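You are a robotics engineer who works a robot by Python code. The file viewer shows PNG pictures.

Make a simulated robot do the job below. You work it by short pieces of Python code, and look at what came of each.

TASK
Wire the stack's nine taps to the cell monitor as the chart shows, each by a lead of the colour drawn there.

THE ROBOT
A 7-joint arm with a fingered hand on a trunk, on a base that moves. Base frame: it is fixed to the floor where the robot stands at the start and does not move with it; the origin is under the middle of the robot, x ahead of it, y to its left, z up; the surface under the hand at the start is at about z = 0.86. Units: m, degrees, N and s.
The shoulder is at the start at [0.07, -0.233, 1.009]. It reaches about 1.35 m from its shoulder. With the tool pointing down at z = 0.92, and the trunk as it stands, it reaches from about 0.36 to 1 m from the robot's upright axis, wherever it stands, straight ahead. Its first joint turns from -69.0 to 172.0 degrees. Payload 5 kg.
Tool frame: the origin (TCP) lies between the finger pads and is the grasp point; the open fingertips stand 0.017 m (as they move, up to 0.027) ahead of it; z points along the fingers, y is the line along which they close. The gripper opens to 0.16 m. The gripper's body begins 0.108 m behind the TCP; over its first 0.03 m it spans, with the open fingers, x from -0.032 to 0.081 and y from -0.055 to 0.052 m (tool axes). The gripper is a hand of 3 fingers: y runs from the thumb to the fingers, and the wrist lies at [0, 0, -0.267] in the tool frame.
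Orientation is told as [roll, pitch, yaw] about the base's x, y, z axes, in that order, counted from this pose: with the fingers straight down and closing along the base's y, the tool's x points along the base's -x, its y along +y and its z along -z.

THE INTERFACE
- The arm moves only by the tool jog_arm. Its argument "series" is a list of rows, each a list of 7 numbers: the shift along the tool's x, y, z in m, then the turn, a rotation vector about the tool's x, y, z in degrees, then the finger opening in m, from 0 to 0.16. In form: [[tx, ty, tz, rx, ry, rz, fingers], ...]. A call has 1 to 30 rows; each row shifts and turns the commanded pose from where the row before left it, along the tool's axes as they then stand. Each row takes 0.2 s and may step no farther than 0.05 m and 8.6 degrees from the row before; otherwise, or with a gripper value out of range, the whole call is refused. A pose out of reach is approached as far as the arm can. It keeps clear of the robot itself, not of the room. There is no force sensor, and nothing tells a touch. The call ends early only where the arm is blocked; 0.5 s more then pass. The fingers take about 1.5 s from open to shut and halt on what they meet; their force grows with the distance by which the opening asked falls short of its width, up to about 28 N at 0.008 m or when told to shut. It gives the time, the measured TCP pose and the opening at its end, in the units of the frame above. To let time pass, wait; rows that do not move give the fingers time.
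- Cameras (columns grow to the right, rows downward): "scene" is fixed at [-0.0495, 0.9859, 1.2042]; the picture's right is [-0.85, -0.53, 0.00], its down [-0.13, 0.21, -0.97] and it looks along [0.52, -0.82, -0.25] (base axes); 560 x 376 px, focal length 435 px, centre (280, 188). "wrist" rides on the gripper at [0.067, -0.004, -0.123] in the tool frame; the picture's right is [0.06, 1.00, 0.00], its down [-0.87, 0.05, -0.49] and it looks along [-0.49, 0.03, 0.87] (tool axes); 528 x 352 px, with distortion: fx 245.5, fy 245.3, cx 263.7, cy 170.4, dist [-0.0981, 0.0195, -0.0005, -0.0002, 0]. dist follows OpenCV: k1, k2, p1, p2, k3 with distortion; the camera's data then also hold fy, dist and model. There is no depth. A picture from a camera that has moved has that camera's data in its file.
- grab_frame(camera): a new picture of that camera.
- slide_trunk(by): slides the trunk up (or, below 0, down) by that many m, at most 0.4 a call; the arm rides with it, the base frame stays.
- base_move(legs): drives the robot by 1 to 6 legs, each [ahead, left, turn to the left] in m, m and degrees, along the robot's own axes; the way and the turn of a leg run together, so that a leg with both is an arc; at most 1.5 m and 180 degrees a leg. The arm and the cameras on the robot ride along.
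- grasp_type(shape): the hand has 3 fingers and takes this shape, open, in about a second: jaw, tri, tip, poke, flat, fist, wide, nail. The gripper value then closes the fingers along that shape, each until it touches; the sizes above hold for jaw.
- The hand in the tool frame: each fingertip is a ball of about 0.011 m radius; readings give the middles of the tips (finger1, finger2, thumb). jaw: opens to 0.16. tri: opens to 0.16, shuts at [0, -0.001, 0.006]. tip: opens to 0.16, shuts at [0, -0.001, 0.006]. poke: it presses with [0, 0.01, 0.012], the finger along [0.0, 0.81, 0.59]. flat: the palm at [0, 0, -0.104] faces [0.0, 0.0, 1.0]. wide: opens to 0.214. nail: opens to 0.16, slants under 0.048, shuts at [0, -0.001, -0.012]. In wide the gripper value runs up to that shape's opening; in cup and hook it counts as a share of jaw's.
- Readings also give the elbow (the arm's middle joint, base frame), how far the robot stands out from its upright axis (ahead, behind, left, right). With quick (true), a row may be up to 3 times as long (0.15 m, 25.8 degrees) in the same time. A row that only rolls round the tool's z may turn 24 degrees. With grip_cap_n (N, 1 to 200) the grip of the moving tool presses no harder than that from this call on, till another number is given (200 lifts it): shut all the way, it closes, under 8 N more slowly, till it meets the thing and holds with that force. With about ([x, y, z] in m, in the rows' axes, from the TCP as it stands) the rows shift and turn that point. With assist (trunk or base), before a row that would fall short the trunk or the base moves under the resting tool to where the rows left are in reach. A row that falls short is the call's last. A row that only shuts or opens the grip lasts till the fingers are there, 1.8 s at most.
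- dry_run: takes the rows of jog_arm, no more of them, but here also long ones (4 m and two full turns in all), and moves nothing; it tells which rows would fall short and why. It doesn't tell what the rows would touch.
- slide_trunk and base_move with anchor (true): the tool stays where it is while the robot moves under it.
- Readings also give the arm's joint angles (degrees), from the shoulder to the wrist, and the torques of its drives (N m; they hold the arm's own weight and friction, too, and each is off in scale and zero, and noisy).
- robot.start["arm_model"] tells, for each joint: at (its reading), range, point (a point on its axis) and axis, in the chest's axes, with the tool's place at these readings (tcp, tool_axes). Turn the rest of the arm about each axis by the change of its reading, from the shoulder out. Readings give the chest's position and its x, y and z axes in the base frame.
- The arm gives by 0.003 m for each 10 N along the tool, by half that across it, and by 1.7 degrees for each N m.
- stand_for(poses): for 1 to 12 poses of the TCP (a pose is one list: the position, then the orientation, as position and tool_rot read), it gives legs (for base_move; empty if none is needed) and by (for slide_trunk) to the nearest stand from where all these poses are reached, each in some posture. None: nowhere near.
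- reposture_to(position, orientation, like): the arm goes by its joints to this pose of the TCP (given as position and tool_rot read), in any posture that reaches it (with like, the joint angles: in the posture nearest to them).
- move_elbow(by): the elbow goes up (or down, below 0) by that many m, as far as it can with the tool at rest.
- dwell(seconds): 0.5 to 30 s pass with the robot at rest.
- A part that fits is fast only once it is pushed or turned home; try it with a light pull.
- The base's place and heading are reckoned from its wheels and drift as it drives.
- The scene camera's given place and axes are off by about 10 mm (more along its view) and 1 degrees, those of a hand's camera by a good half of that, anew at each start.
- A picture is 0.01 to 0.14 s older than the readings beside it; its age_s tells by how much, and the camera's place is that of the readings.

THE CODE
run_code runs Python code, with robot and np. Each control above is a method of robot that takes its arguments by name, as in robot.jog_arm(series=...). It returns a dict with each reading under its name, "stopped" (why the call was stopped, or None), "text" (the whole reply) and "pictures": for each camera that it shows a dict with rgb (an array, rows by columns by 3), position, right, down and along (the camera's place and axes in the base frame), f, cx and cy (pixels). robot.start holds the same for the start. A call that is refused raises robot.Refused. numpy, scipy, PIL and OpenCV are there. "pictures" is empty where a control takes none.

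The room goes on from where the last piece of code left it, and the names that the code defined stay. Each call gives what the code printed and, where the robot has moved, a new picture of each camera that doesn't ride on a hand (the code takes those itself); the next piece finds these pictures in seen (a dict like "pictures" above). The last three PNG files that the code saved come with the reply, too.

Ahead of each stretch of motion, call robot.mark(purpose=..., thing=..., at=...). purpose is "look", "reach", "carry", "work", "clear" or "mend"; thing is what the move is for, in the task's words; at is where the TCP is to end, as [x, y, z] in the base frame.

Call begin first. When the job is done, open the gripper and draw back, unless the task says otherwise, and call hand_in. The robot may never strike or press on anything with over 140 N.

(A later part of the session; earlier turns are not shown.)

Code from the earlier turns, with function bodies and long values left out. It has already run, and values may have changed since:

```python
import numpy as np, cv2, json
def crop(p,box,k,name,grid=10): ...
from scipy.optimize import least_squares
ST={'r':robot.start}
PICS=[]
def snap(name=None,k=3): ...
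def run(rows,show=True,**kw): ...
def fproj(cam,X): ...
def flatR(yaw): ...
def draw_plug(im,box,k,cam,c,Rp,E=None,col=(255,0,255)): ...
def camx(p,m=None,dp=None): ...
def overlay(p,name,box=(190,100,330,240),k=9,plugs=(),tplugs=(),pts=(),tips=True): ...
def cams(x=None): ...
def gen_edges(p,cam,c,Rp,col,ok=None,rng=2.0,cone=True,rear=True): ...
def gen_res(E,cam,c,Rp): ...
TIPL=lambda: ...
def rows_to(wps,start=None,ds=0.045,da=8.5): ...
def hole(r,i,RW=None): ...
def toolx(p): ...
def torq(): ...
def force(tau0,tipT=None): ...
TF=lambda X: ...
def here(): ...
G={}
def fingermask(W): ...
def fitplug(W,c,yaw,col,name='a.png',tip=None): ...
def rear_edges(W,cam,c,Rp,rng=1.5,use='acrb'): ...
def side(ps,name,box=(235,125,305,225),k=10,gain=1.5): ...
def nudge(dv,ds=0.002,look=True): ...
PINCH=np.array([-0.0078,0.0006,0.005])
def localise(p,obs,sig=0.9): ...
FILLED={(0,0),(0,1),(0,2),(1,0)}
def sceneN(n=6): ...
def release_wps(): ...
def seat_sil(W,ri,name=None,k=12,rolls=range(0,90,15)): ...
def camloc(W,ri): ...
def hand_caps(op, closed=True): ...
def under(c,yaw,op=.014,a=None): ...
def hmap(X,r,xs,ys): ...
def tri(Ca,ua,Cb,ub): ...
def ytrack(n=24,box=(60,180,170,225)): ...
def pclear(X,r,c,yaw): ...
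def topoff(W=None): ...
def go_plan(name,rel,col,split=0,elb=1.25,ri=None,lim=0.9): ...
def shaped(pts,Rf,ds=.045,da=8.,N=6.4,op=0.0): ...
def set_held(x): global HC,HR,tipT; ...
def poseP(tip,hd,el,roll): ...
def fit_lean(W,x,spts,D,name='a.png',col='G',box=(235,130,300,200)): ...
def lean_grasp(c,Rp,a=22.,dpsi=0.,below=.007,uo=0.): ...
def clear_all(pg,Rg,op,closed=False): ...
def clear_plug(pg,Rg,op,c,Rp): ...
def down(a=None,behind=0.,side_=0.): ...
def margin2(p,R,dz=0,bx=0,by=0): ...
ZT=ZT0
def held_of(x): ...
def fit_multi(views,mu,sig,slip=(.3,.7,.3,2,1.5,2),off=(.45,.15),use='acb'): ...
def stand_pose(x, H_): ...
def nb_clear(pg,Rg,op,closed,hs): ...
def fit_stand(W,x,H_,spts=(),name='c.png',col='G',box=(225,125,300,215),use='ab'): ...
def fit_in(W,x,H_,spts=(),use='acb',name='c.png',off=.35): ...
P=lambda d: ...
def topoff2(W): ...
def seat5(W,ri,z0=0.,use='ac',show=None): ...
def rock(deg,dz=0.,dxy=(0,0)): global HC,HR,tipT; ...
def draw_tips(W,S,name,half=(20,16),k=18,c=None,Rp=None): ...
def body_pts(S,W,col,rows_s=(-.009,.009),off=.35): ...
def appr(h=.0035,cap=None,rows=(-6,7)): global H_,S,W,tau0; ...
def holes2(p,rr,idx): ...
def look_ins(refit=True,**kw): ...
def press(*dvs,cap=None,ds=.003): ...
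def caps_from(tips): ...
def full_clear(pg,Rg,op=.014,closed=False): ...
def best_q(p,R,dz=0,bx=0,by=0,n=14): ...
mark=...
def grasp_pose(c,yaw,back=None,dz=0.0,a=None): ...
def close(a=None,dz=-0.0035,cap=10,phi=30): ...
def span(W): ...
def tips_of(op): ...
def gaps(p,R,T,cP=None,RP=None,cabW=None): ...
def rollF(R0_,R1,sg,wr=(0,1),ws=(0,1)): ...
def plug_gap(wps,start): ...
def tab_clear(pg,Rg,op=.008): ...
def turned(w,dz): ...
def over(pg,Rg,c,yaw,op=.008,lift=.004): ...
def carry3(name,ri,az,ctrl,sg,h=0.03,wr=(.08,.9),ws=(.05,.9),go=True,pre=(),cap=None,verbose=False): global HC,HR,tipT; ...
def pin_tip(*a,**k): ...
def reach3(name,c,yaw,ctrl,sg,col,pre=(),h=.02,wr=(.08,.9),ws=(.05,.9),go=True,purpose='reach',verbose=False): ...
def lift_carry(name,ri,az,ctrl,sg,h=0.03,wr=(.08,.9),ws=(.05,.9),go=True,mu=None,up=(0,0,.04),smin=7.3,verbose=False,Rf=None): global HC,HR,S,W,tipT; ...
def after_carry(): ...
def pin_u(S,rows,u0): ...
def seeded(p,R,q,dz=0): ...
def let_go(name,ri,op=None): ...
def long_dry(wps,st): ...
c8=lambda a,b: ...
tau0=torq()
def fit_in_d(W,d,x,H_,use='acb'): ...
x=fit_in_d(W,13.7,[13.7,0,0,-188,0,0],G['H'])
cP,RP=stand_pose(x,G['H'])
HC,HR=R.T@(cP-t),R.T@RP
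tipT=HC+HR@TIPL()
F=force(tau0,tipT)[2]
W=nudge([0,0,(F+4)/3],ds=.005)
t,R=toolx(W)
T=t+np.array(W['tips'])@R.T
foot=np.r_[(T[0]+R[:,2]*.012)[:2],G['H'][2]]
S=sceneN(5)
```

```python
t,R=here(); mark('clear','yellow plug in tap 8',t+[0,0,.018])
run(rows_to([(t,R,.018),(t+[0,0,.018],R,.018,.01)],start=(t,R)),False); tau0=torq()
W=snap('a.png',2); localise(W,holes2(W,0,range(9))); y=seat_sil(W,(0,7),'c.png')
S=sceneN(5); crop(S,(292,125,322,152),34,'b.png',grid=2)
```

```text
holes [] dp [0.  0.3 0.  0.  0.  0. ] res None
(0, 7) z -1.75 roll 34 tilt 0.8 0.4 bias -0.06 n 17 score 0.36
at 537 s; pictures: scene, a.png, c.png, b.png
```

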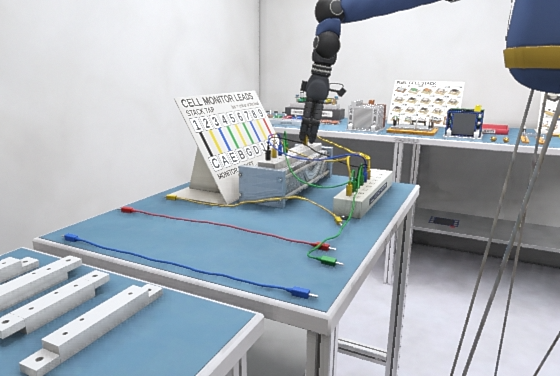

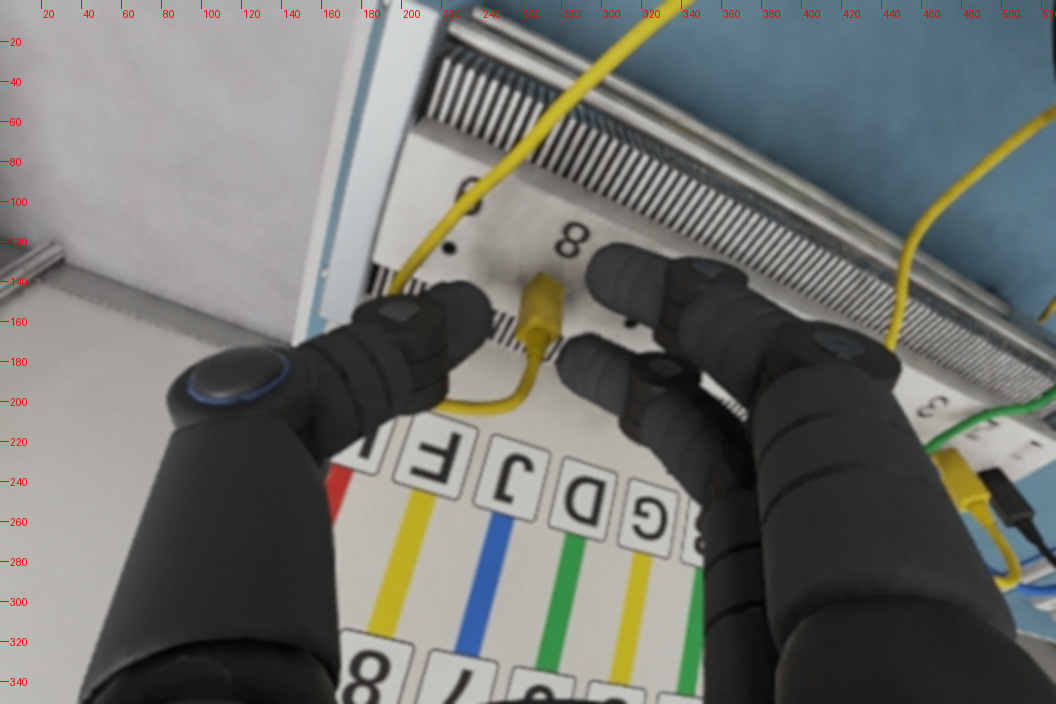

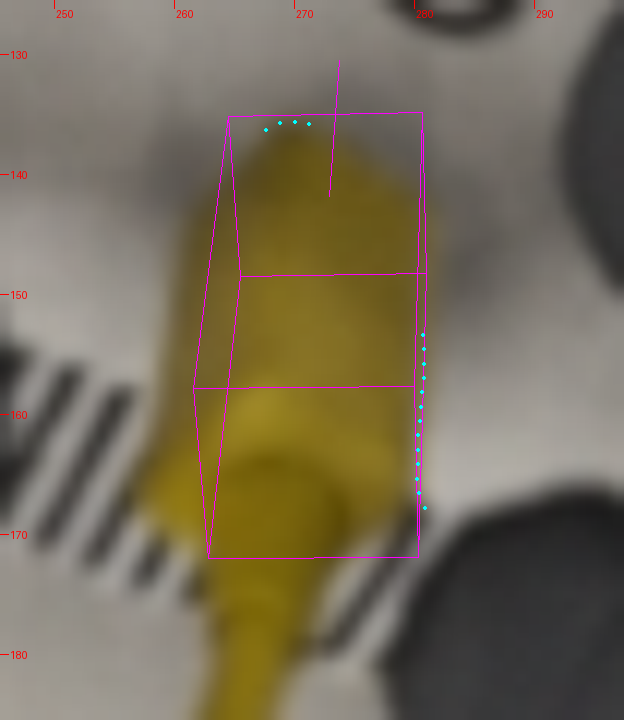

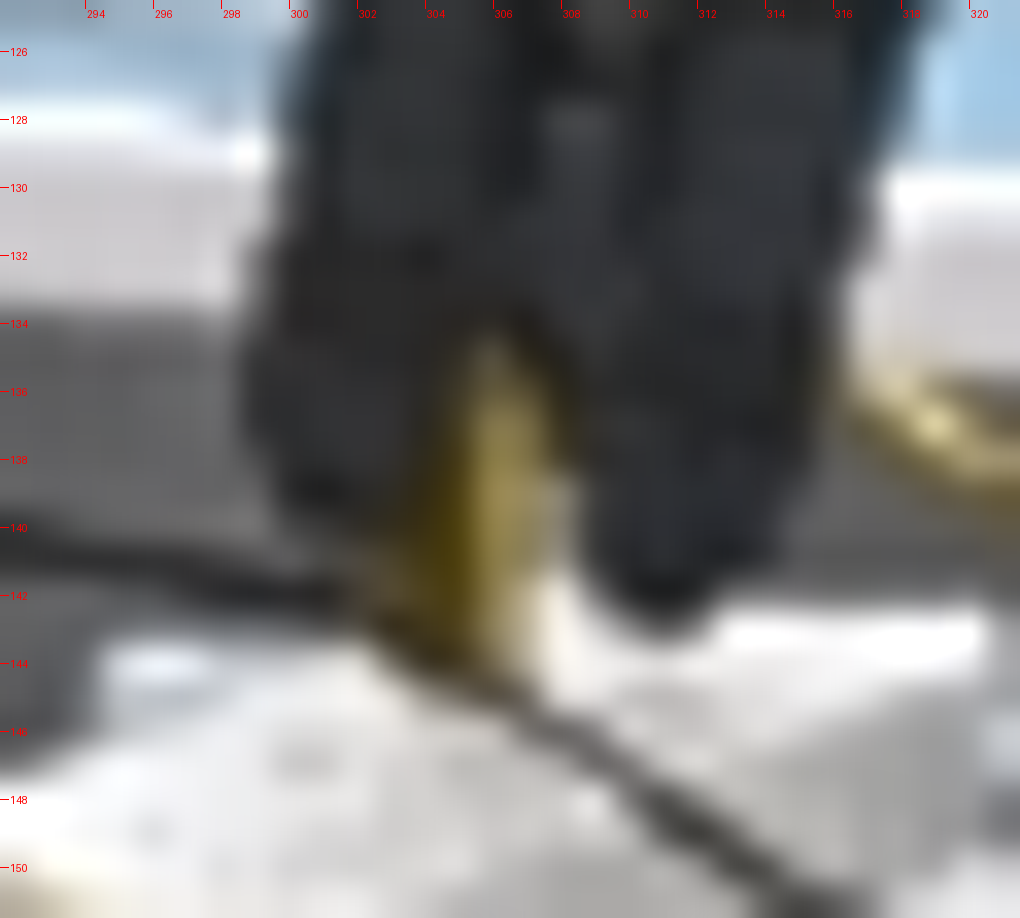

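```python
def blob(W,u,r=6,frac=.6):
    u=np.round(u).astype(int); g=W['rgb'].astype(float).mean(2)[u[1]-r:u[1]+r+1,u[0]-r:u[0]+r+1]; th=g.min()+frac*(np.median(g)-g.min()); w=np.clip(th-g,0,None)
    from scipy.ndimage import label
    lb,n=label(w>0); w=w*(lb==lb.flat[g.argmin()]); yy,xx=np.mgrid[u[1]-r:u[1]+r+1,u[0]-r:u[0]+r+1]; return np.array([(xx*w).sum(),(yy*w).sum()])/w.sum()
def seat_c(W,ri,roll,col,name='c.png',tsig=1.0):
    """height of a standing plug from its colour edges, with an edge bias fitted"""
    C=camx(W); H_=hole(*ri); M=fingermask(W); ok=lambda u,n:not any(M[int(round(q[1])),int(round(q[0]))] for q in(u,u+2*n)); x=np.array([16,0,0,roll,0,0,0.])
    for rng in (4,3,2,1.5,1.5):
        E=gen_edges(W,C,*stand_pose(x,H_),col,ok,rng,cone=True,rear=False); E2=rear_edges(W,C,*stand_pose(x,H_),rng,'ab')[:,:8]
        f=lambda x:np.r_[(gen_res(E,C,*stand_pose(x,H_))+x[6])/.5,gen_res(E2,C,*stand_pose(x,H_))/.7,x[4:6]/.25,x[1:3]/tsig,x[6]/.7]
        o=least_squares(f,x,loss='soft_l1'); x=o.x
    print(ri,'proud %.2f'%(16-x[0]),x[1:].round(1),'+-',np.sqrt(np.diag(np.linalg.inv(o.jac.T@o.jac)))[0].round(2),len(E),len(E2),np.sqrt(np.mean(o.fun**2)).round(2))
    if name:
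        u=fproj(C,H_+[0,0,.015])[0].round().astype(int); box=np.array((u[0]-26,u[1]-30,u[0]+26,u[1]+34)); im=crop((255*np.clip(W['rgb']*1.3/255,0,1)**.8).astype(np.uint8),tuple(box),14,None); draw_plug(im,box,14,C,*stand_pose(x,H_),np.r_[E,E2][:,1:]); im.save(name)
    return x
m9=blob(W,fproj(camx(W),hole(0,8))[0]); print(m9,fproj(camx(W),hole(0,8))); localise(W,[(0,8,W,m9)])
x=seat_c(W,(0,7),-192,'Y')
```

```text
[224.0286 123.5898] [[225.3292 123.7232]]
holes [(0, 8)] dp [-0.31  1.11 -0.12  0.    0.   -0.  ] res 0.1
(0, 7) proud 0.85 [   2.7    0.9 -179.7   -0.     0.1   -0.4] +- 0.58 59 19 1.2
at 537 s; pictures: c.png
```

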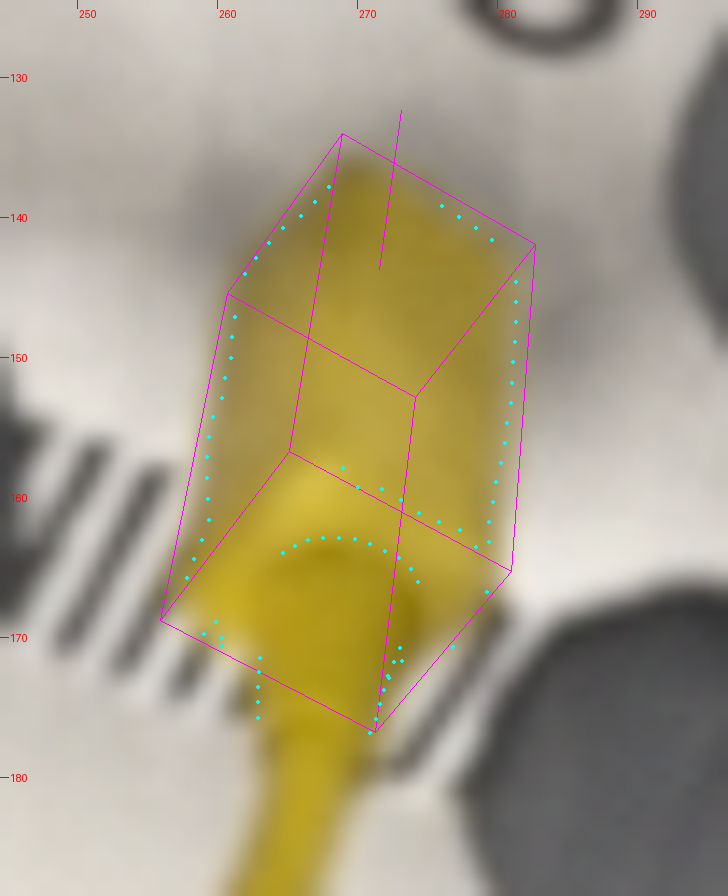

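```python
H_=G['H']; t,R=toolx(W); Tc=np.array([[.015,.002,.004],[-.015,.0105,.0065],[0,-.0085,.004]]); X=t+Tc@R.T; print(((X-H_)*1e3).round(1))
mid=(X[1]+X[2])/2; t2=t+np.r_[(H_-mid)[:2],H_[2]+.038-mid[2]]; print((t2-t).round(4))
mark('work','yellow plug home in tap 8',t2-[0,0,.006])
run(rows_to([(t2,R,.012,.01),(t2,R,0.0)],start=(t,R)),False,grip_cap_n=200); tau0=torq()
Wq=snap(); t,R=toolx(Wq); print(((t+np.array(Wq['tips'])@R.T-H_)*1e3).round(1))
run(rows_to([(t-[0,0,.010],R,0.0,.003)],start=(t,R)),False)
Wq2=snap(); t,R=toolx(Wq2); print(((t+np.array(Wq2['tips'])@R.T-H_)*1e3).round(1),force(tau0,PINCH).round(1))
side([W,Wq,Wq2],'a.png',box=(215,110,305,205),k=6,gain=1.4)
```

```text
[[-17.5 -11.8  27.1]
 [  5.1   9.7  29.7]
 [  0.4 -14.1  30.3]]
[-0.0028  0.0022  0.008 ]
[[-19.9  -8.4  34.1]
 [  2.4  10.9  38.8]
 [ -0.3 -14.   37.2]]
[[-18.  -10.9  33.5]
 [  5.8   9.6  36. ]
 [ -0.6 -11.   35.7]] [ 3.5 -1.3 15.9]
at 539 s; pictures: scene, a.png
```

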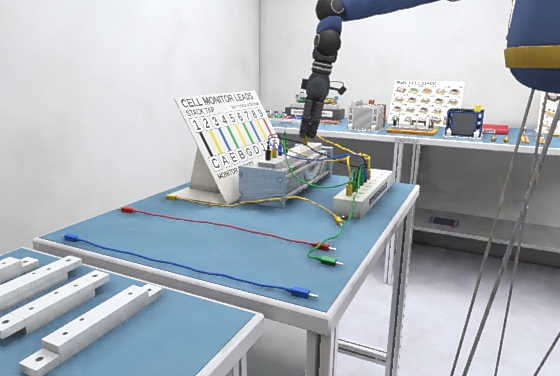

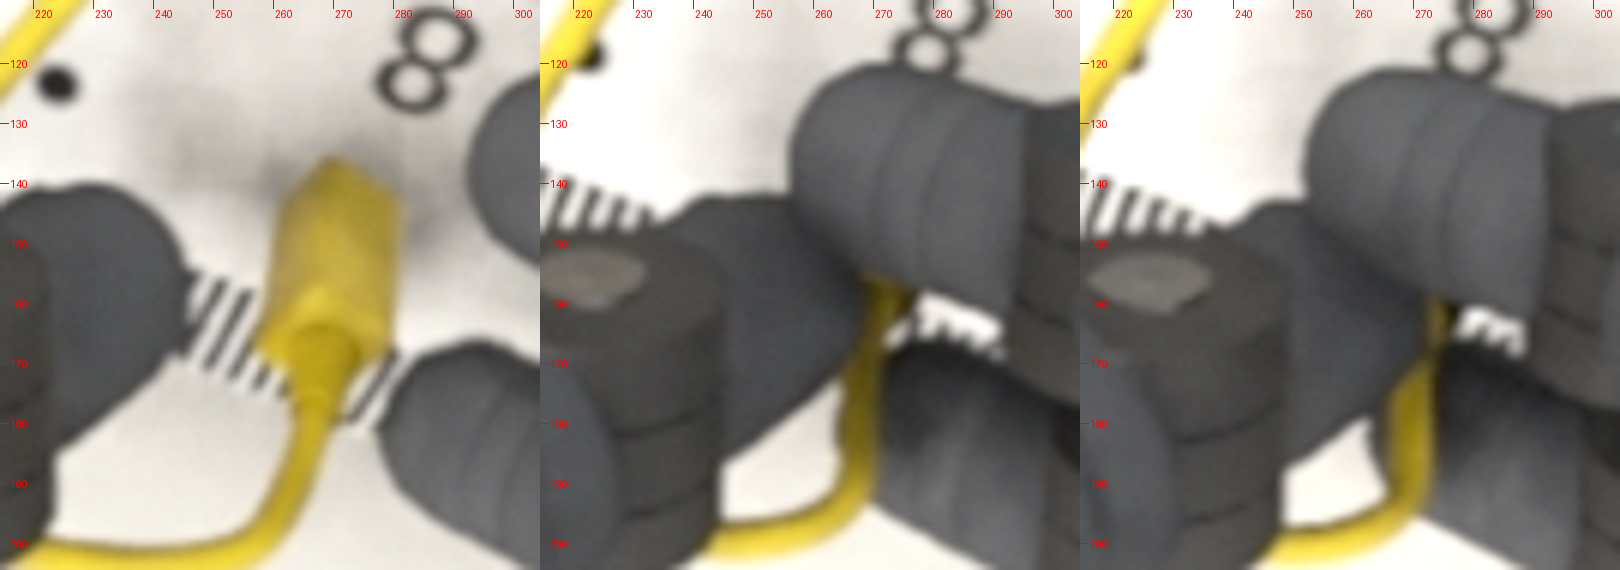

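```python
t,R=here(); run(rows_to([(t+[-.0005,0,-.0045],R,0.0,.003)],start=(t,R)),False)
Wq3=snap(); t,R=toolx(Wq3); F=force(tau0,PINCH); print(((t+np.array(Wq3['tips'])@R.T-H_)*1e3).round(1),F.round(1))
run(rows_to([(t+[0,0,.0165],R,0.0,.006)],start=(t,R)),False)
Wq4=snap(); t,R=toolx(Wq4); print(((t+np.array(Wq4['tips'])@R.T-H_)*1e3).round(1),force(tau0,PINCH).round(1))
side([Wq2,Wq3,Wq4],'a.png',box=(215,110,305,205),k=6,gain=1.4)
S=sceneN(3); crop(S,(280,110,400,200),9,'b.png')
```

```text
[[-19.2  -9.   33.8]
 [  4.6  11.5  36.5]
 [ -2.3  -9.7  37.2]] [ 2.  -1.5 29.1]
[[-18.4 -11.2  35.8]
 [  4.8  10.1  36. ]
 [ -1.4 -11.1  38.8]] [ 2.4 -2.1 -4.8]
at 541 s; pictures: scene, a.png, b.png
```

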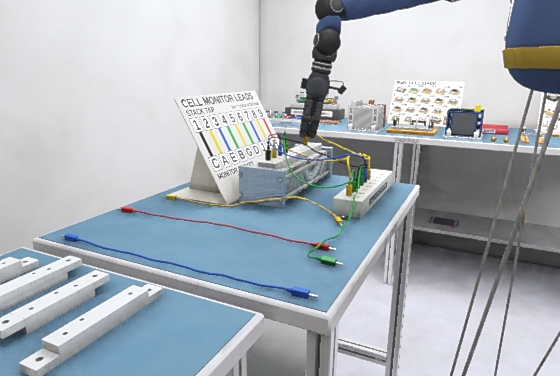

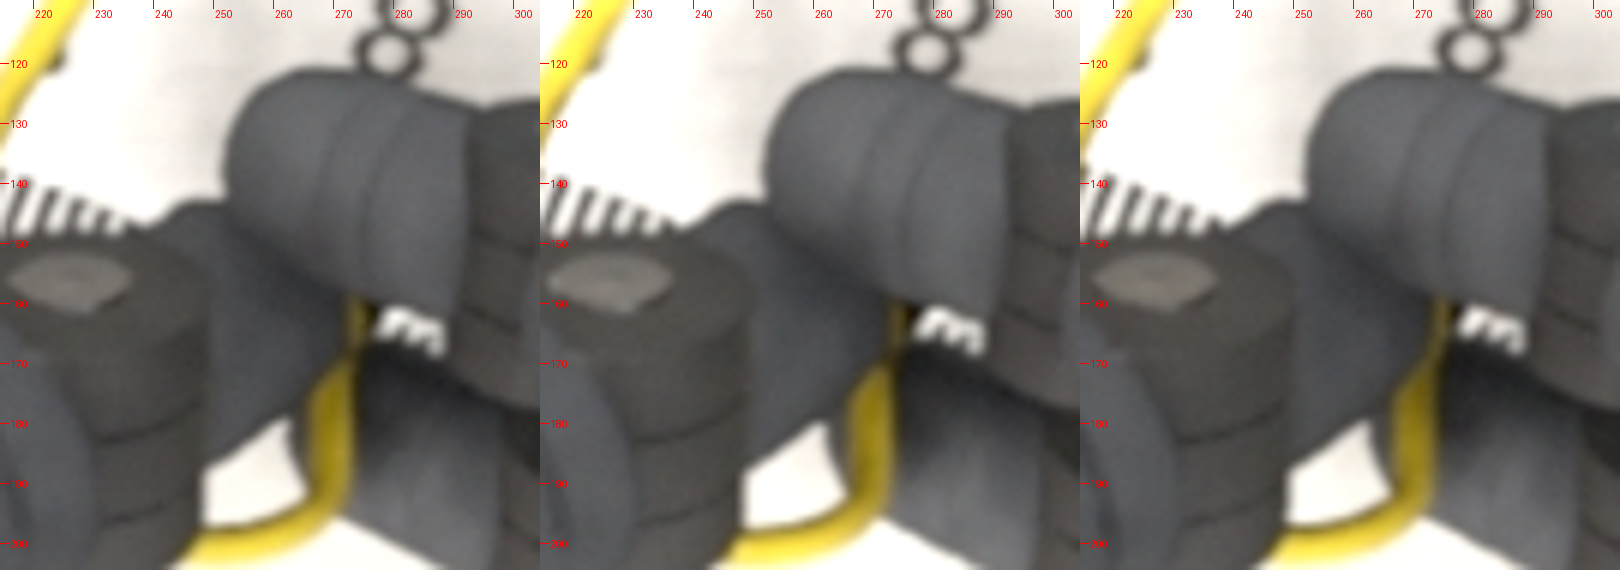

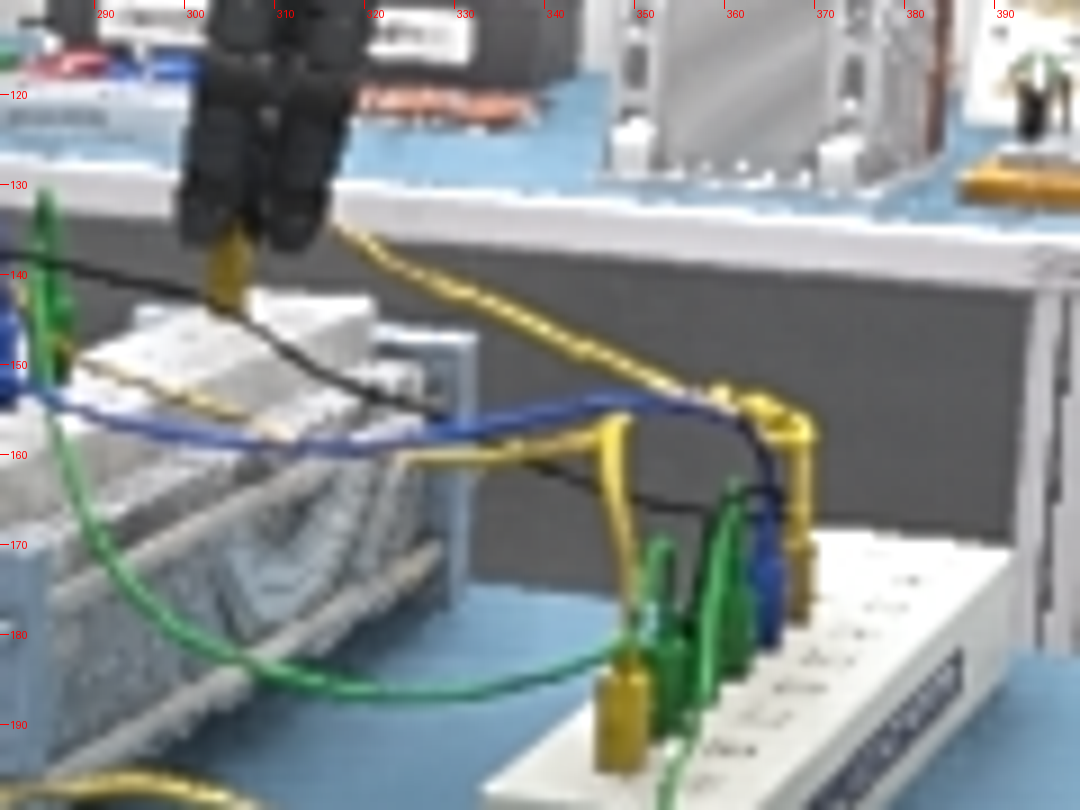

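```python
FILLED.add((0,7))
S=sceneN(4); crop(S,(150,170,350,240),7,'b.png'); crop(S,(160,188,190,208),36,'c.png',grid=5)
cF=np.array([.776,.212,ZT+.0057]); G.update(dyaw=0,back=.007)
for yw in (26,15,5,-5,-15,-25):
    print(yw,[(a,full_clear(*grasp_pose(cF,yw,a=a))) for a in (29,40)])
def bq(p,R,dz=0):
    best=None
    for q in ([95,10,-115,95,-60,55,20],[110,50,-110,110,-60,40,-100],[100,40,-100,90,-30,-20,-140],[60,50,-90,120,-50,10,100],[20,75,-100,130,55,-20,95],[110,30,-100,80,20,-30,-150],[100,20,-80,80,30,-30,150]):
        o=seeded(p,R,q,dz)
        if o[2]<.002 and (best is None or o[0]>best[0]): best=o[:2]
    return best
for dz in (0,-.1,-.19):
    print(dz,'Y1f',bq(*grasp_pose(cF,0,a=29),dz),'T',bq(*grasp_pose(np.r_[.42,.19,cF[2]],205,a=29),dz))
```

```text
26 [(29, {'stack': -28, 'mon': 157, 'chart': -33, 'plugs': -36}), (40, {'stack': 7, 'mon': 204, 'chart': -29, 'plugs': 0})]
15 [(29, {'stack': -5, 'mon': 153, 'chart': -39, 'plugs': 8}), (40, {'stack': 20, 'mon': 201, 'chart': -33, 'plugs': 27})]
5 [(29, {'stack': 26, 'mon': 165, 'chart': -31, 'plugs': 50}), (40, {'stack': 41, 'mon': 210, 'chart': -30, 'plugs': 60})]
-5 [(29, {'stack': 52, 'mon': 188, 'chart': -27, 'plugs': 92}), (40, {'stack': 58, 'mon': 227, 'chart': -25, 'plugs': 95})]
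-15 [(29, {'stack': 74, 'mon': 221, 'chart': -20, 'plugs': 131}), (40, {'stack': 75, 'mon': 252, 'chart': -23, 'plugs': 131})]
-25 [(29, {'stack': 90, 'mon': 258, 'chart': -11, 'plugs': 158}), (40, {'stack': 95, 'mon': 282, 'chart': -15, 'plugs': 160})]
0 Y1f (42, [48, 19, -92, 83, 29, -62, 124]) T None
-0.1 Y1f (45, [51, 22, -88, 93, 26, -69, 121]) T None
-0.19 Y1f (42, [44, 19, -72, 99, 37, -72, 96]) T None
at 541 s; pictures: b.png, c.png
```

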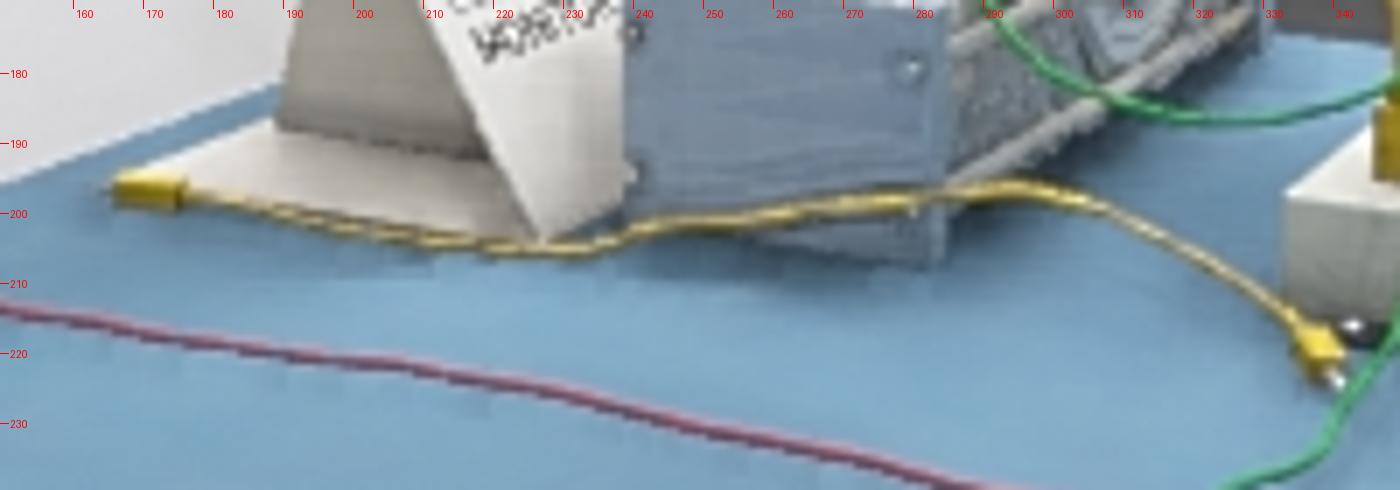

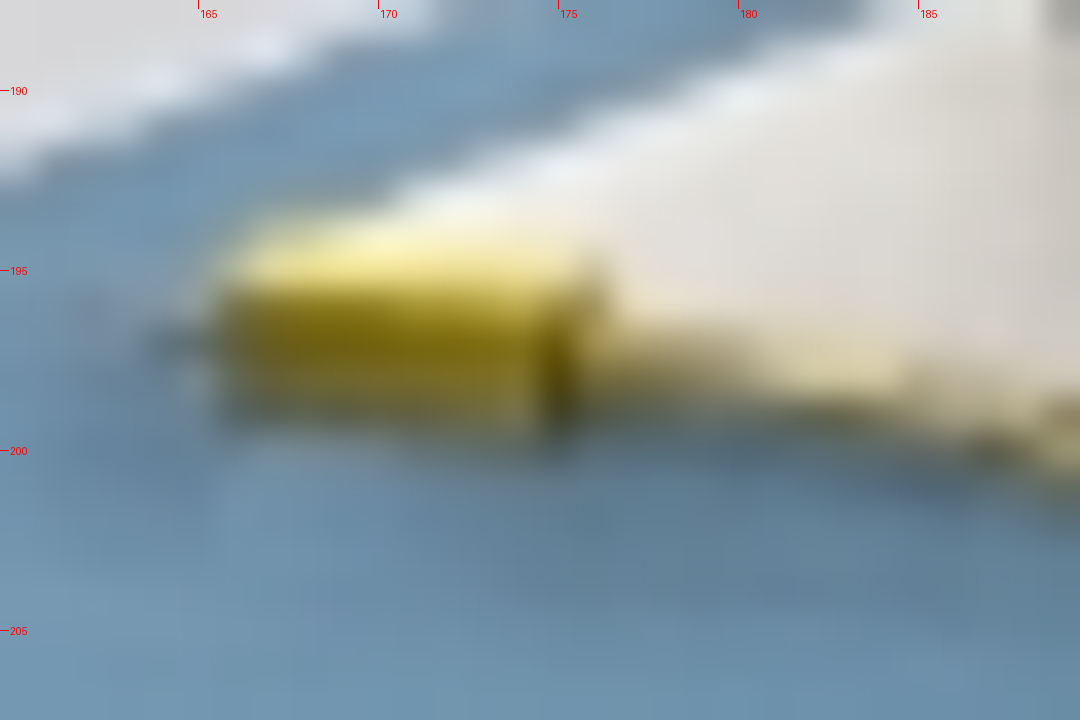

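```python
cN=np.array([.331,.132,ZT+.0057])
def bq(p,R,dz=0,n=10):
    best=None; rs=np.random.RandomState(1)
    seeds=[[95,10,-115,95,-60,55,20],[110,50,-110,110,-60,40,-100],[100,40,-100,90,-30,-20,-140],[60,50,-90,120,-50,10,100],[20,75,-100,130,55,-20,95],[110,30,-100,80,20,-30,-150],[100,20,-80,80,30,-30,150],[105,-15,-135,90,-70,66,10],[130,10,-120,100,-30,80,-60],[140,20,-120,110,30,70,-130]]
    for q in seeds:
        o=seeded(p,R,q,dz)
        if o[2]<.002 and (best is None or o[0]>best[0]): best=o[:2]
    return best
for a in (30,36):
  for c_,hy in (((.331,.132),310),((.331,.132),322),((.28,.33),310),((.27,.40),310),((.27,.40),335),((.255,.21),310),((.255,.21),290)):
    pg,Rg=grasp_pose(np.r_[c_,cN[2]],hy,back=0,a=a); print(a,c_,hy,min(full_clear(pg,Rg).values()),[bq(pg,Rg,dz) for dz in (0,-.19)])
```

```text
30 (0.331, 0.132) 310 22 [None, None]
30 (0.331, 0.132) 322 16 [(7, [-24, -16, -41, 109, 77, -6, 41]), None]
30 (0.28, 0.33) 310 225 [None, None]
30 (0.27, 0.4) 310 295 [None, None]
30 (0.27, 0.4) 335 280 [None, None]
30 (0.255, 0.21) 310 112 [None, None]
30 (0.255, 0.21) 290 112 [None, None]
36 (0.331, 0.132) 310 19 [None, None]
36 (0.331, 0.132) 322 14 [(6, [-24, -17, -40, 111, 78, -12, 37]), None]
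36 (0.28, 0.33) 310 221 [None, None]
36 (0.27, 0.4) 310 292 [None, None]
36 (0.27, 0.4) 335 277 [None, None]
36 (0.255, 0.21) 310 110 [None, None]
36 (0.255, 0.21) 290 110 [None, None]
at 541 s; pictures: none, as the robot has not moved
```

```python
for a in (42,50,58,65):
    print(a)
    for hy in (60,80,100,115,130,145,160,175,190):
        pg,Rg=grasp_pose(cN,hy,back=0.002,a=a,dz=.004); o=full_clear(pg,Rg); print('  ',hy,o['stack'],o['mon'],o['plugs'],end=' |')
    print()
C=camx(G['W1']) if False else None
for p in PICS[::-1]:
    if abs(p['tcp'][0][0]-.263)<.002 and abs(p['tcp'][0][2]-.9343)<.002: Wy=p; break
c_,y_=G['c'].copy(),G['yaw']; fitplug(Wy,cN,130,'Y','a.png'); print(G['c'],G['yaw']); overlay(Wy,'a.png',box=np.array((120,220,280,352)),k=7,plugs=[(G['c'],flatR(G['yaw']))],tips=False)
```

```text
42
   60 110 -2 -6 |   80 96 5 -2 |   100 89 -15 -13 |   115 76 -27 -18 |   130 46 -28 -16 |   145 26 -28 -11 |   160 16 -21 6 |   175 13 -9 2 |   190 21 4 36 |
50
   60 105 3 4 |   80 94 7 7 |   100 91 -15 -2 |   115 83 -21 -7 |   130 65 -22 -16 |   145 52 -23 -13 |   160 42 -21 6 |   175 35 -11 22 |   190 34 3 35 |
58
   60 101 8 15 |   80 93 9 18 |   100 93 -12 6 |   115 91 -15 -1 |   130 77 -18 -16 |   145 68 -18 -15 |   160 62 -18 3 |   175 55 -13 20 |   190 50 1 34 |
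65
   60 98 12 26 |   80 92 12 29 |   100 95 -6 16 |   115 96 -11 6 |   130 88 -14 -9 |   145 83 -14 -14 |   160 79 -14 0 |   175 71 -12 17 |   190 65 -1 32 |
plug [0.3305 0.132  0.8663] 128.7 65 rms 0.85 tip [214.4017 258.1767]
[0.3305 0.132  0.8663] 128.74066897610217
at 541 s; pictures: a.png
```

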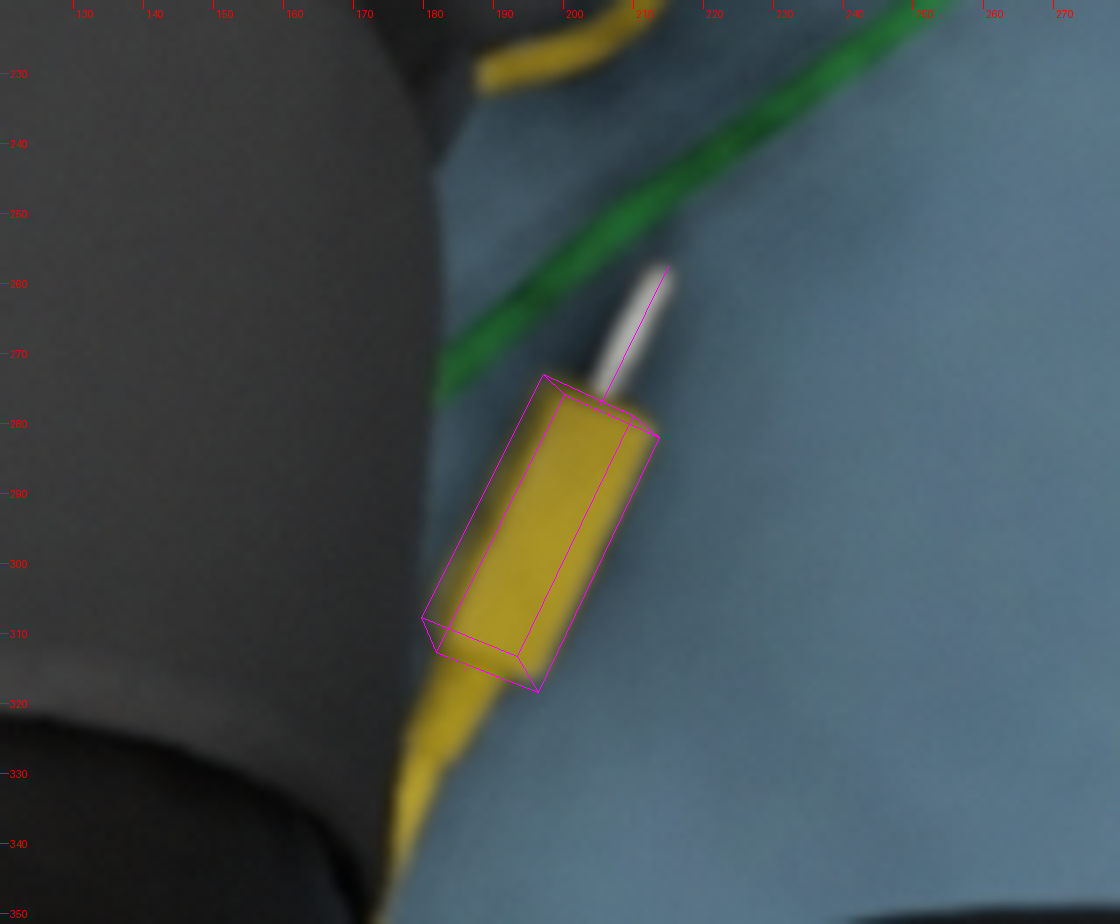

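```python
pre=release_wps(); mark('clear','yellow plug in tap 8',pre[-1][0]); run(rows_to(pre,start=here()),False,grip_cap_n=200)
W=snap('a.png',2); localise(W,holes2(W,0,range(9))); x=seat_c(W,(0,7),-185,'Y'); G['W8']=W
S=sceneN(4); crop(S,(255,110,400,200),8,'b.png')
```

```text
holes [] dp [0.  0.3 0.  0.  0.  0. ] res None
(0, 7) proud 1.21 [  -1.7   -1.1 -187.     0.1   -1.6   -0.7] +- 0.85 40 17 1.23
at 542 s; pictures: scene, a.png, c.png, b.png
```

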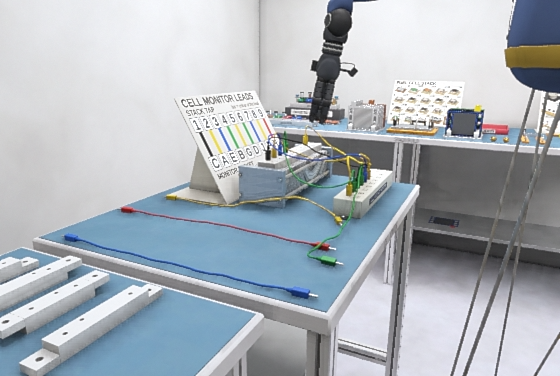

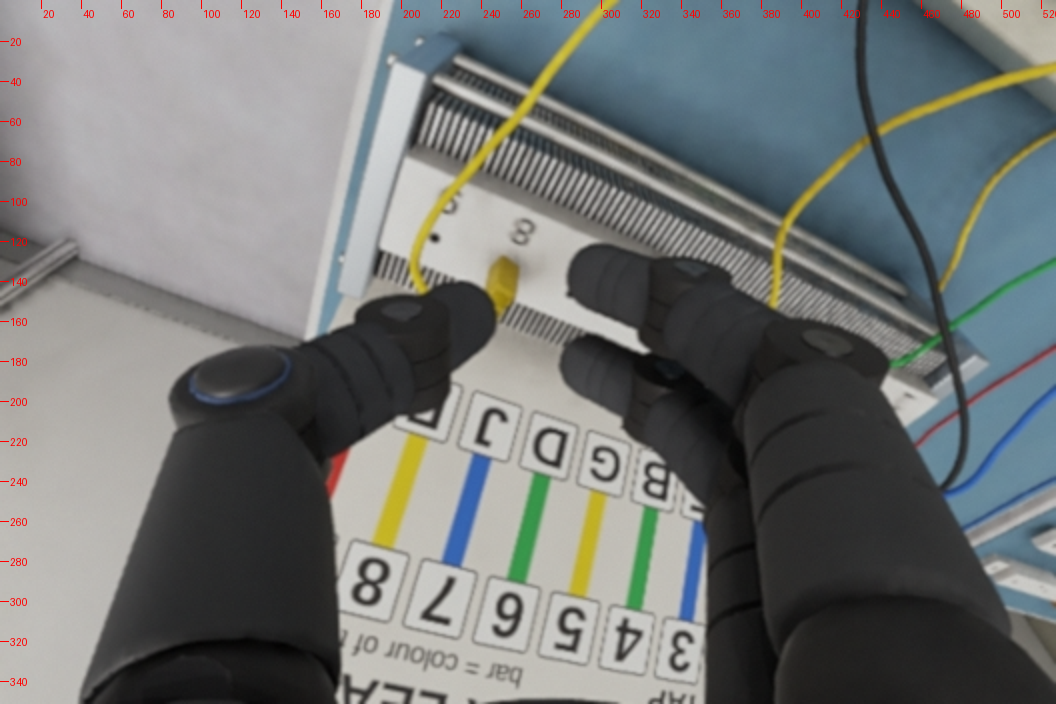

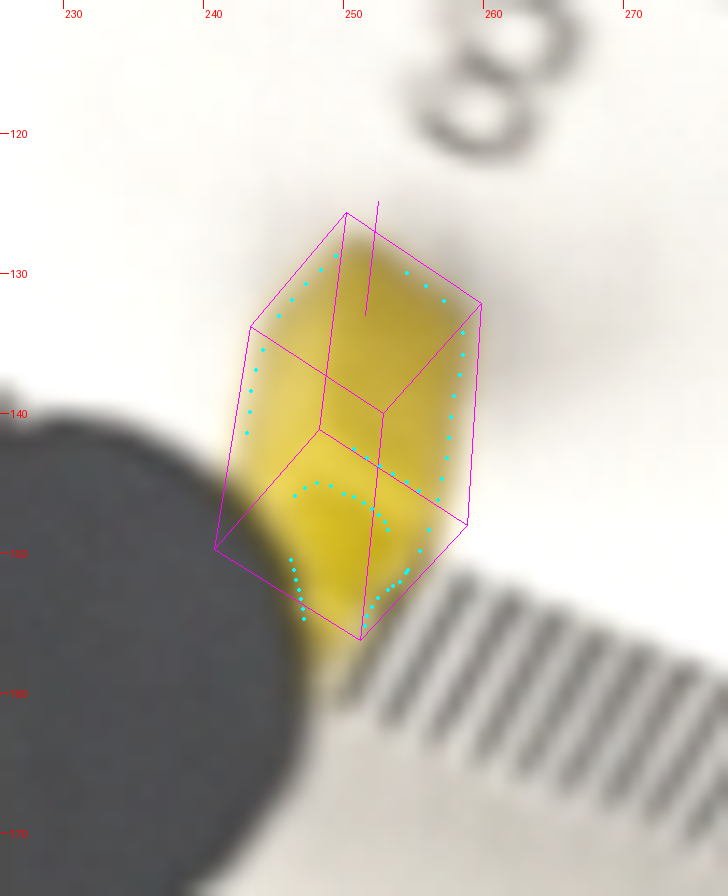

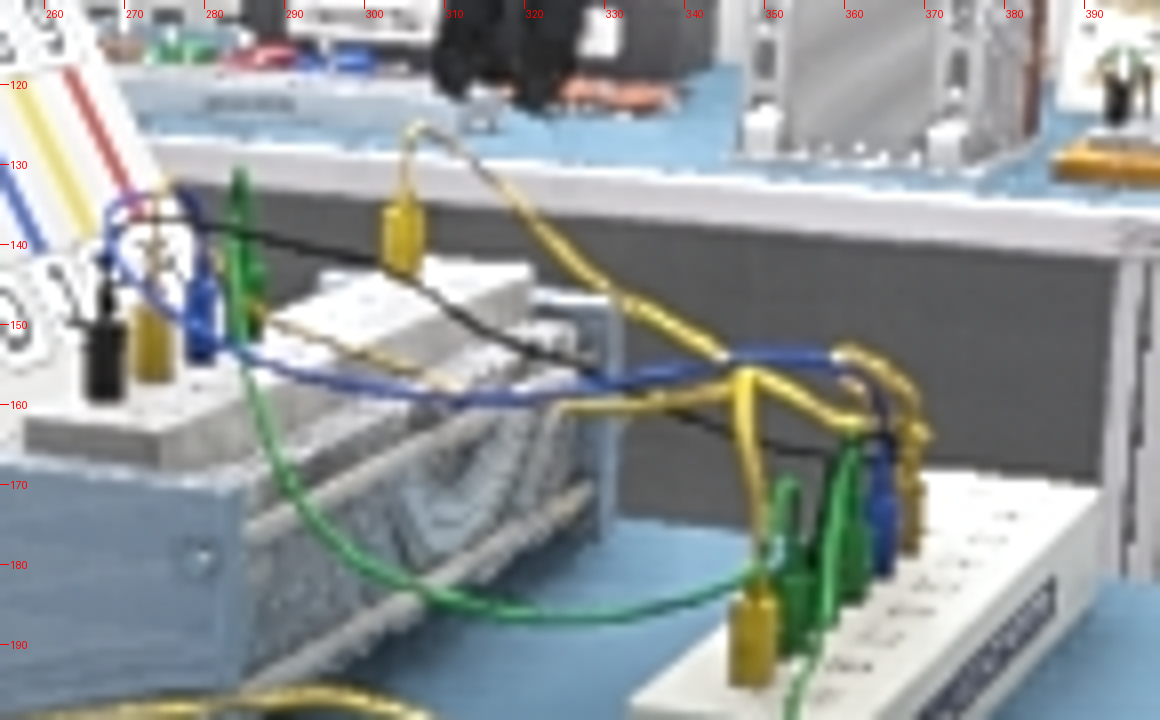

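```python
import inspect
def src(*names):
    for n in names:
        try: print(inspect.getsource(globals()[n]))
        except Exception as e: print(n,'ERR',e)
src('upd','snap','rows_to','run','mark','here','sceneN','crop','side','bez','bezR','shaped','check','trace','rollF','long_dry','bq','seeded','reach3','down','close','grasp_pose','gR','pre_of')
```

```text
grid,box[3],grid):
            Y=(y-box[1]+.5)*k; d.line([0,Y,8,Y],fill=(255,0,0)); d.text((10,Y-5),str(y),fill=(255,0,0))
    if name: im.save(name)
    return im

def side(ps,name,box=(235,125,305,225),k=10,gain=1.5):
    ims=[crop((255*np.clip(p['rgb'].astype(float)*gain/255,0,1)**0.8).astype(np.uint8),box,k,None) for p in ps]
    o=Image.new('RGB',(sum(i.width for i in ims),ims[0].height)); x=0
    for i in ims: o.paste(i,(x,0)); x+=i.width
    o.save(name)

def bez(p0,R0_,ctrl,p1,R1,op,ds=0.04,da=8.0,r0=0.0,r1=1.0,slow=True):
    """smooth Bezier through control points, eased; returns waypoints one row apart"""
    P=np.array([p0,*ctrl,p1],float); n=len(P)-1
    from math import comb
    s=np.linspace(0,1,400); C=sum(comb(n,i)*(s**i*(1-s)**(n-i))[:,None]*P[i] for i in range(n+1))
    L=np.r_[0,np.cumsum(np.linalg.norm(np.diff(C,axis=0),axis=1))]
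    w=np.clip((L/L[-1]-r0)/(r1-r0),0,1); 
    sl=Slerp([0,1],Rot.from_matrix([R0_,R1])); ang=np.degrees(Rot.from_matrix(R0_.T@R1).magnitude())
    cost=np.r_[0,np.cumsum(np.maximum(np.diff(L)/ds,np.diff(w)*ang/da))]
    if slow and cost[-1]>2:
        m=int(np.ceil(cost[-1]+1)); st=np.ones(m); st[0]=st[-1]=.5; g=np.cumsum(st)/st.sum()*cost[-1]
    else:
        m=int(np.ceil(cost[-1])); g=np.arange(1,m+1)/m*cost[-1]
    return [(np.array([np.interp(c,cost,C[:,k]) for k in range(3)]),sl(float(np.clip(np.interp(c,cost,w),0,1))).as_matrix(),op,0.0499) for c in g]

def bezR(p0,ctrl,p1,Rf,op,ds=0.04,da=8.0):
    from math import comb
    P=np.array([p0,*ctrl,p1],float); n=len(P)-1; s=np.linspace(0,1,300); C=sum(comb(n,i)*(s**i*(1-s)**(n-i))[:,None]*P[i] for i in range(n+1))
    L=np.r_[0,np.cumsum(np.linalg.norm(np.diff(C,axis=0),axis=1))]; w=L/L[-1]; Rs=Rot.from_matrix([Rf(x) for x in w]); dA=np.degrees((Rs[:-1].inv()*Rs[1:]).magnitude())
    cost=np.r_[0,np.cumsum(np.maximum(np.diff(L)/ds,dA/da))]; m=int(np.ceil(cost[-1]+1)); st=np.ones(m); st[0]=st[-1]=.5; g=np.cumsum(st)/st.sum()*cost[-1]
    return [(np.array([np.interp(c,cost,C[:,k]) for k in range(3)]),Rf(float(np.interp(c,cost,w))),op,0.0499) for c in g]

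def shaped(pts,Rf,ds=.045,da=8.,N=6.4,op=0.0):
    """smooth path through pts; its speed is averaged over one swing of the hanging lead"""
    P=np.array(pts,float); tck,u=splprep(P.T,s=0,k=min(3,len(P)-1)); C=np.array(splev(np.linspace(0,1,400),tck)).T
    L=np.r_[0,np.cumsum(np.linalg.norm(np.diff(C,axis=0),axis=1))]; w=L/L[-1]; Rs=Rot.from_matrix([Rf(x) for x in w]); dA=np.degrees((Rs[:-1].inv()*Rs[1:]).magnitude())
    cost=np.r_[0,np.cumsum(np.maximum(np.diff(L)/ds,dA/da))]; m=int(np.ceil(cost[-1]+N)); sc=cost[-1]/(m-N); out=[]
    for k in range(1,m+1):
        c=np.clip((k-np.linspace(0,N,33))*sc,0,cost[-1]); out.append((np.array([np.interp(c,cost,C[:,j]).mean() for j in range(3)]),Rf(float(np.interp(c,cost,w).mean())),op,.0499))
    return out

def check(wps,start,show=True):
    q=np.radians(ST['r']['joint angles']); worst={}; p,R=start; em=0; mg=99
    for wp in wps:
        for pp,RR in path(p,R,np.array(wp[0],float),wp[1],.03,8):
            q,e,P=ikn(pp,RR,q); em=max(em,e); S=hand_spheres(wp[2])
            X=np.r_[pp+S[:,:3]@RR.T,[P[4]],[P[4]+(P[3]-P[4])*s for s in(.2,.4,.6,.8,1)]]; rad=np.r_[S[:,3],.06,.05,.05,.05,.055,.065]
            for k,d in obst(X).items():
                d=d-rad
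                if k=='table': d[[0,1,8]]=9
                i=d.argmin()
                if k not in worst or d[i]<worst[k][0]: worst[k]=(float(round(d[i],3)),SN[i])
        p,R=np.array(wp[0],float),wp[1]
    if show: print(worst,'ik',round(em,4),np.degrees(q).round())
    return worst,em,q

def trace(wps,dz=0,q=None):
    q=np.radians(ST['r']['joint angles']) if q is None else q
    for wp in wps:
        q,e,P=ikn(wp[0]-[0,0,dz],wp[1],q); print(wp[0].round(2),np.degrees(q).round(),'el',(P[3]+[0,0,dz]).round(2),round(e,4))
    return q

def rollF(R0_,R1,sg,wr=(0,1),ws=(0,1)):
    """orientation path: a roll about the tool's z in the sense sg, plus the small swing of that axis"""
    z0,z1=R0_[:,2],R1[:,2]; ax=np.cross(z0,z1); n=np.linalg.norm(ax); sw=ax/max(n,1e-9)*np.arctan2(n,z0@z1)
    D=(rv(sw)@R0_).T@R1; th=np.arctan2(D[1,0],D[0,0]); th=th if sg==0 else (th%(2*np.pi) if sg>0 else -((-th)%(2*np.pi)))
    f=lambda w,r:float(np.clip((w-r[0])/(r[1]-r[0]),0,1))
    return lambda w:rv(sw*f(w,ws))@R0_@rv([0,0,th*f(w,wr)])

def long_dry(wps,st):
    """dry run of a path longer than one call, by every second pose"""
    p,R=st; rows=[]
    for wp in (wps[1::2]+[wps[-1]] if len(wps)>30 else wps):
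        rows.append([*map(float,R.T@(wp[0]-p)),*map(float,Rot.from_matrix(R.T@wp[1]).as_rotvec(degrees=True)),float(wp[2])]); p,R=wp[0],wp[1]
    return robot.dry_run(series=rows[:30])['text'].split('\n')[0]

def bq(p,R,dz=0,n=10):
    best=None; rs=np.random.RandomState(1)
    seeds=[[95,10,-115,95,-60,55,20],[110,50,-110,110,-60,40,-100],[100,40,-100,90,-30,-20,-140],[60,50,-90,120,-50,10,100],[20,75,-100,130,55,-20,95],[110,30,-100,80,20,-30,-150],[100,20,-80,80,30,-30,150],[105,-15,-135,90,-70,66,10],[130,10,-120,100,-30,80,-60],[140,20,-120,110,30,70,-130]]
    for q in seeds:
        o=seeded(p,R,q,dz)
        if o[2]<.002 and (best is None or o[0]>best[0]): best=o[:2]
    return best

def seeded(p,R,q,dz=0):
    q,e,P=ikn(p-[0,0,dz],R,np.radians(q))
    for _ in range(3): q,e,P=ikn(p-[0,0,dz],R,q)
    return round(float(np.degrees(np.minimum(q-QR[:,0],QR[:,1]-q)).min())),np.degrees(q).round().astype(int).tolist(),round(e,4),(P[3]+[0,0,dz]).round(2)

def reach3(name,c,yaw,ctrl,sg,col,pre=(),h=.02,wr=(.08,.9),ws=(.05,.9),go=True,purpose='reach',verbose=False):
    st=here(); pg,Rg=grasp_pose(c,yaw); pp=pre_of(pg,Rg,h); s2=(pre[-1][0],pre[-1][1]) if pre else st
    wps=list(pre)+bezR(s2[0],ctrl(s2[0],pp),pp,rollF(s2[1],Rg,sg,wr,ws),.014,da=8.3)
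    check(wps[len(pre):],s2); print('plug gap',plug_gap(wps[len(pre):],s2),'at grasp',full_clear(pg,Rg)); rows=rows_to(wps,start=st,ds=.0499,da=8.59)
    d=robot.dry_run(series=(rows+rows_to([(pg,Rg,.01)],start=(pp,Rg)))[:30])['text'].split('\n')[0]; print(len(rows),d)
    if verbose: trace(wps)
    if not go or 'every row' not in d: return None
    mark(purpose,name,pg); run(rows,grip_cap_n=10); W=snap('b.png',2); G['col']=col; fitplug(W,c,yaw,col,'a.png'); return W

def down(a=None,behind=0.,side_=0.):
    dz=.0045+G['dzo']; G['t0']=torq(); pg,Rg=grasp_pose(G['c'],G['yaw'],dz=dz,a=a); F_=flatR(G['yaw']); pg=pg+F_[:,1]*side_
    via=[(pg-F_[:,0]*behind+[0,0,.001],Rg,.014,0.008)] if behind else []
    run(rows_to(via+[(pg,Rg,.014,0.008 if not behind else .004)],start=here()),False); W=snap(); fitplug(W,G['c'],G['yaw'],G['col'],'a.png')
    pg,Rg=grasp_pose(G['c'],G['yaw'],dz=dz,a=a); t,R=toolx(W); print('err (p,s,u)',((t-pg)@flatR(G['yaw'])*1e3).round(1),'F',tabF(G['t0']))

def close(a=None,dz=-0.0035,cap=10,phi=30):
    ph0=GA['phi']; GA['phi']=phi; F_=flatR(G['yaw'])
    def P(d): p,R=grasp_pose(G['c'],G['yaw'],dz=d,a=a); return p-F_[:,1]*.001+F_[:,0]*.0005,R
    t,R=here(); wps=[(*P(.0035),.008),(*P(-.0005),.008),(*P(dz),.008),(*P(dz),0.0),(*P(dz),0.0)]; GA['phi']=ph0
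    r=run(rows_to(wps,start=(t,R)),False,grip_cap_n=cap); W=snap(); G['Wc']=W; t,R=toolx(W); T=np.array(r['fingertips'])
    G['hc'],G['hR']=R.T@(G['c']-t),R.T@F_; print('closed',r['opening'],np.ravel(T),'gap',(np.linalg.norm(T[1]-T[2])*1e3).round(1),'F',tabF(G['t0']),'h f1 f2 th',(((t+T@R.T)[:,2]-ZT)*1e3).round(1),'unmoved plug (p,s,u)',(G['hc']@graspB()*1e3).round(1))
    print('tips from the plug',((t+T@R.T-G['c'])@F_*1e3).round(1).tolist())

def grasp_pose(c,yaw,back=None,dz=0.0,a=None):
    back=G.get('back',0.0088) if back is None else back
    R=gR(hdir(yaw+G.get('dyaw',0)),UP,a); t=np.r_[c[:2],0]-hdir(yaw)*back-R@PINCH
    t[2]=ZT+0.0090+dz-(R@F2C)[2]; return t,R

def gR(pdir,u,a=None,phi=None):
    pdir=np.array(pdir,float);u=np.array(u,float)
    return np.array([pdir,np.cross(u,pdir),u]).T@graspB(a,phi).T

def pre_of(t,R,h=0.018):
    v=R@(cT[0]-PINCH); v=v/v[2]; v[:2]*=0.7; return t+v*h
at 542 s; pictures: none, as the robot has not moved
```

```python
S=sceneN(4); W=snap('b.png',2)
crop(S,(0,0,560,376),3,'a.png')
print(here()); print(ST['r']['text'])
```

```text
(array([ 0.5502, -0.1734,  1.0616]), array([[-0.8689, -0.4602,  0.1821],
       [-0.4608,  0.8865,  0.0418],
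       [-0.1807, -0.0476, -0.9824]]))
time: 541.8
position: [0.5489, -0.1723, 1.0616]
tool_rot: [-2.7, -10.4, 27.9]
opening: 0.0197
shape: jaw
fingertips: [[0.0149, 0.0202, 0.0058], [-0.0153, 0.0187, 0.0056], [-0.0002, -0.0223, 0.0049]]
joint angles: [86.7, 57.8, -98.3, 115.5, -72.9, -14.0, 28.0]
joint torques: [37.19, 3.2, 23.79, 2.16, 0.54, -0.47, -0.04]
elbow: [0.2467, -0.5269, 1.4937]
joints allow a turn about the tool's z of: [140.0, -200.0]
trunk travel left (down, up): [-0.909, 0.031]
robot x, y, heading: [-0.1483, 0.1593, -0.4]
stands out: [0.742, 0.28, 0.28, 0.783]
chest position: [-0.1449, 0.1541, 1.5172]
chest axes: [[1.0, -0.0039, -0.0032], [0.0039, 1.0, 0.0048], [0.0032, -0.0048, 1.0]]
at 542 s; pictures: b.png, a.png
```

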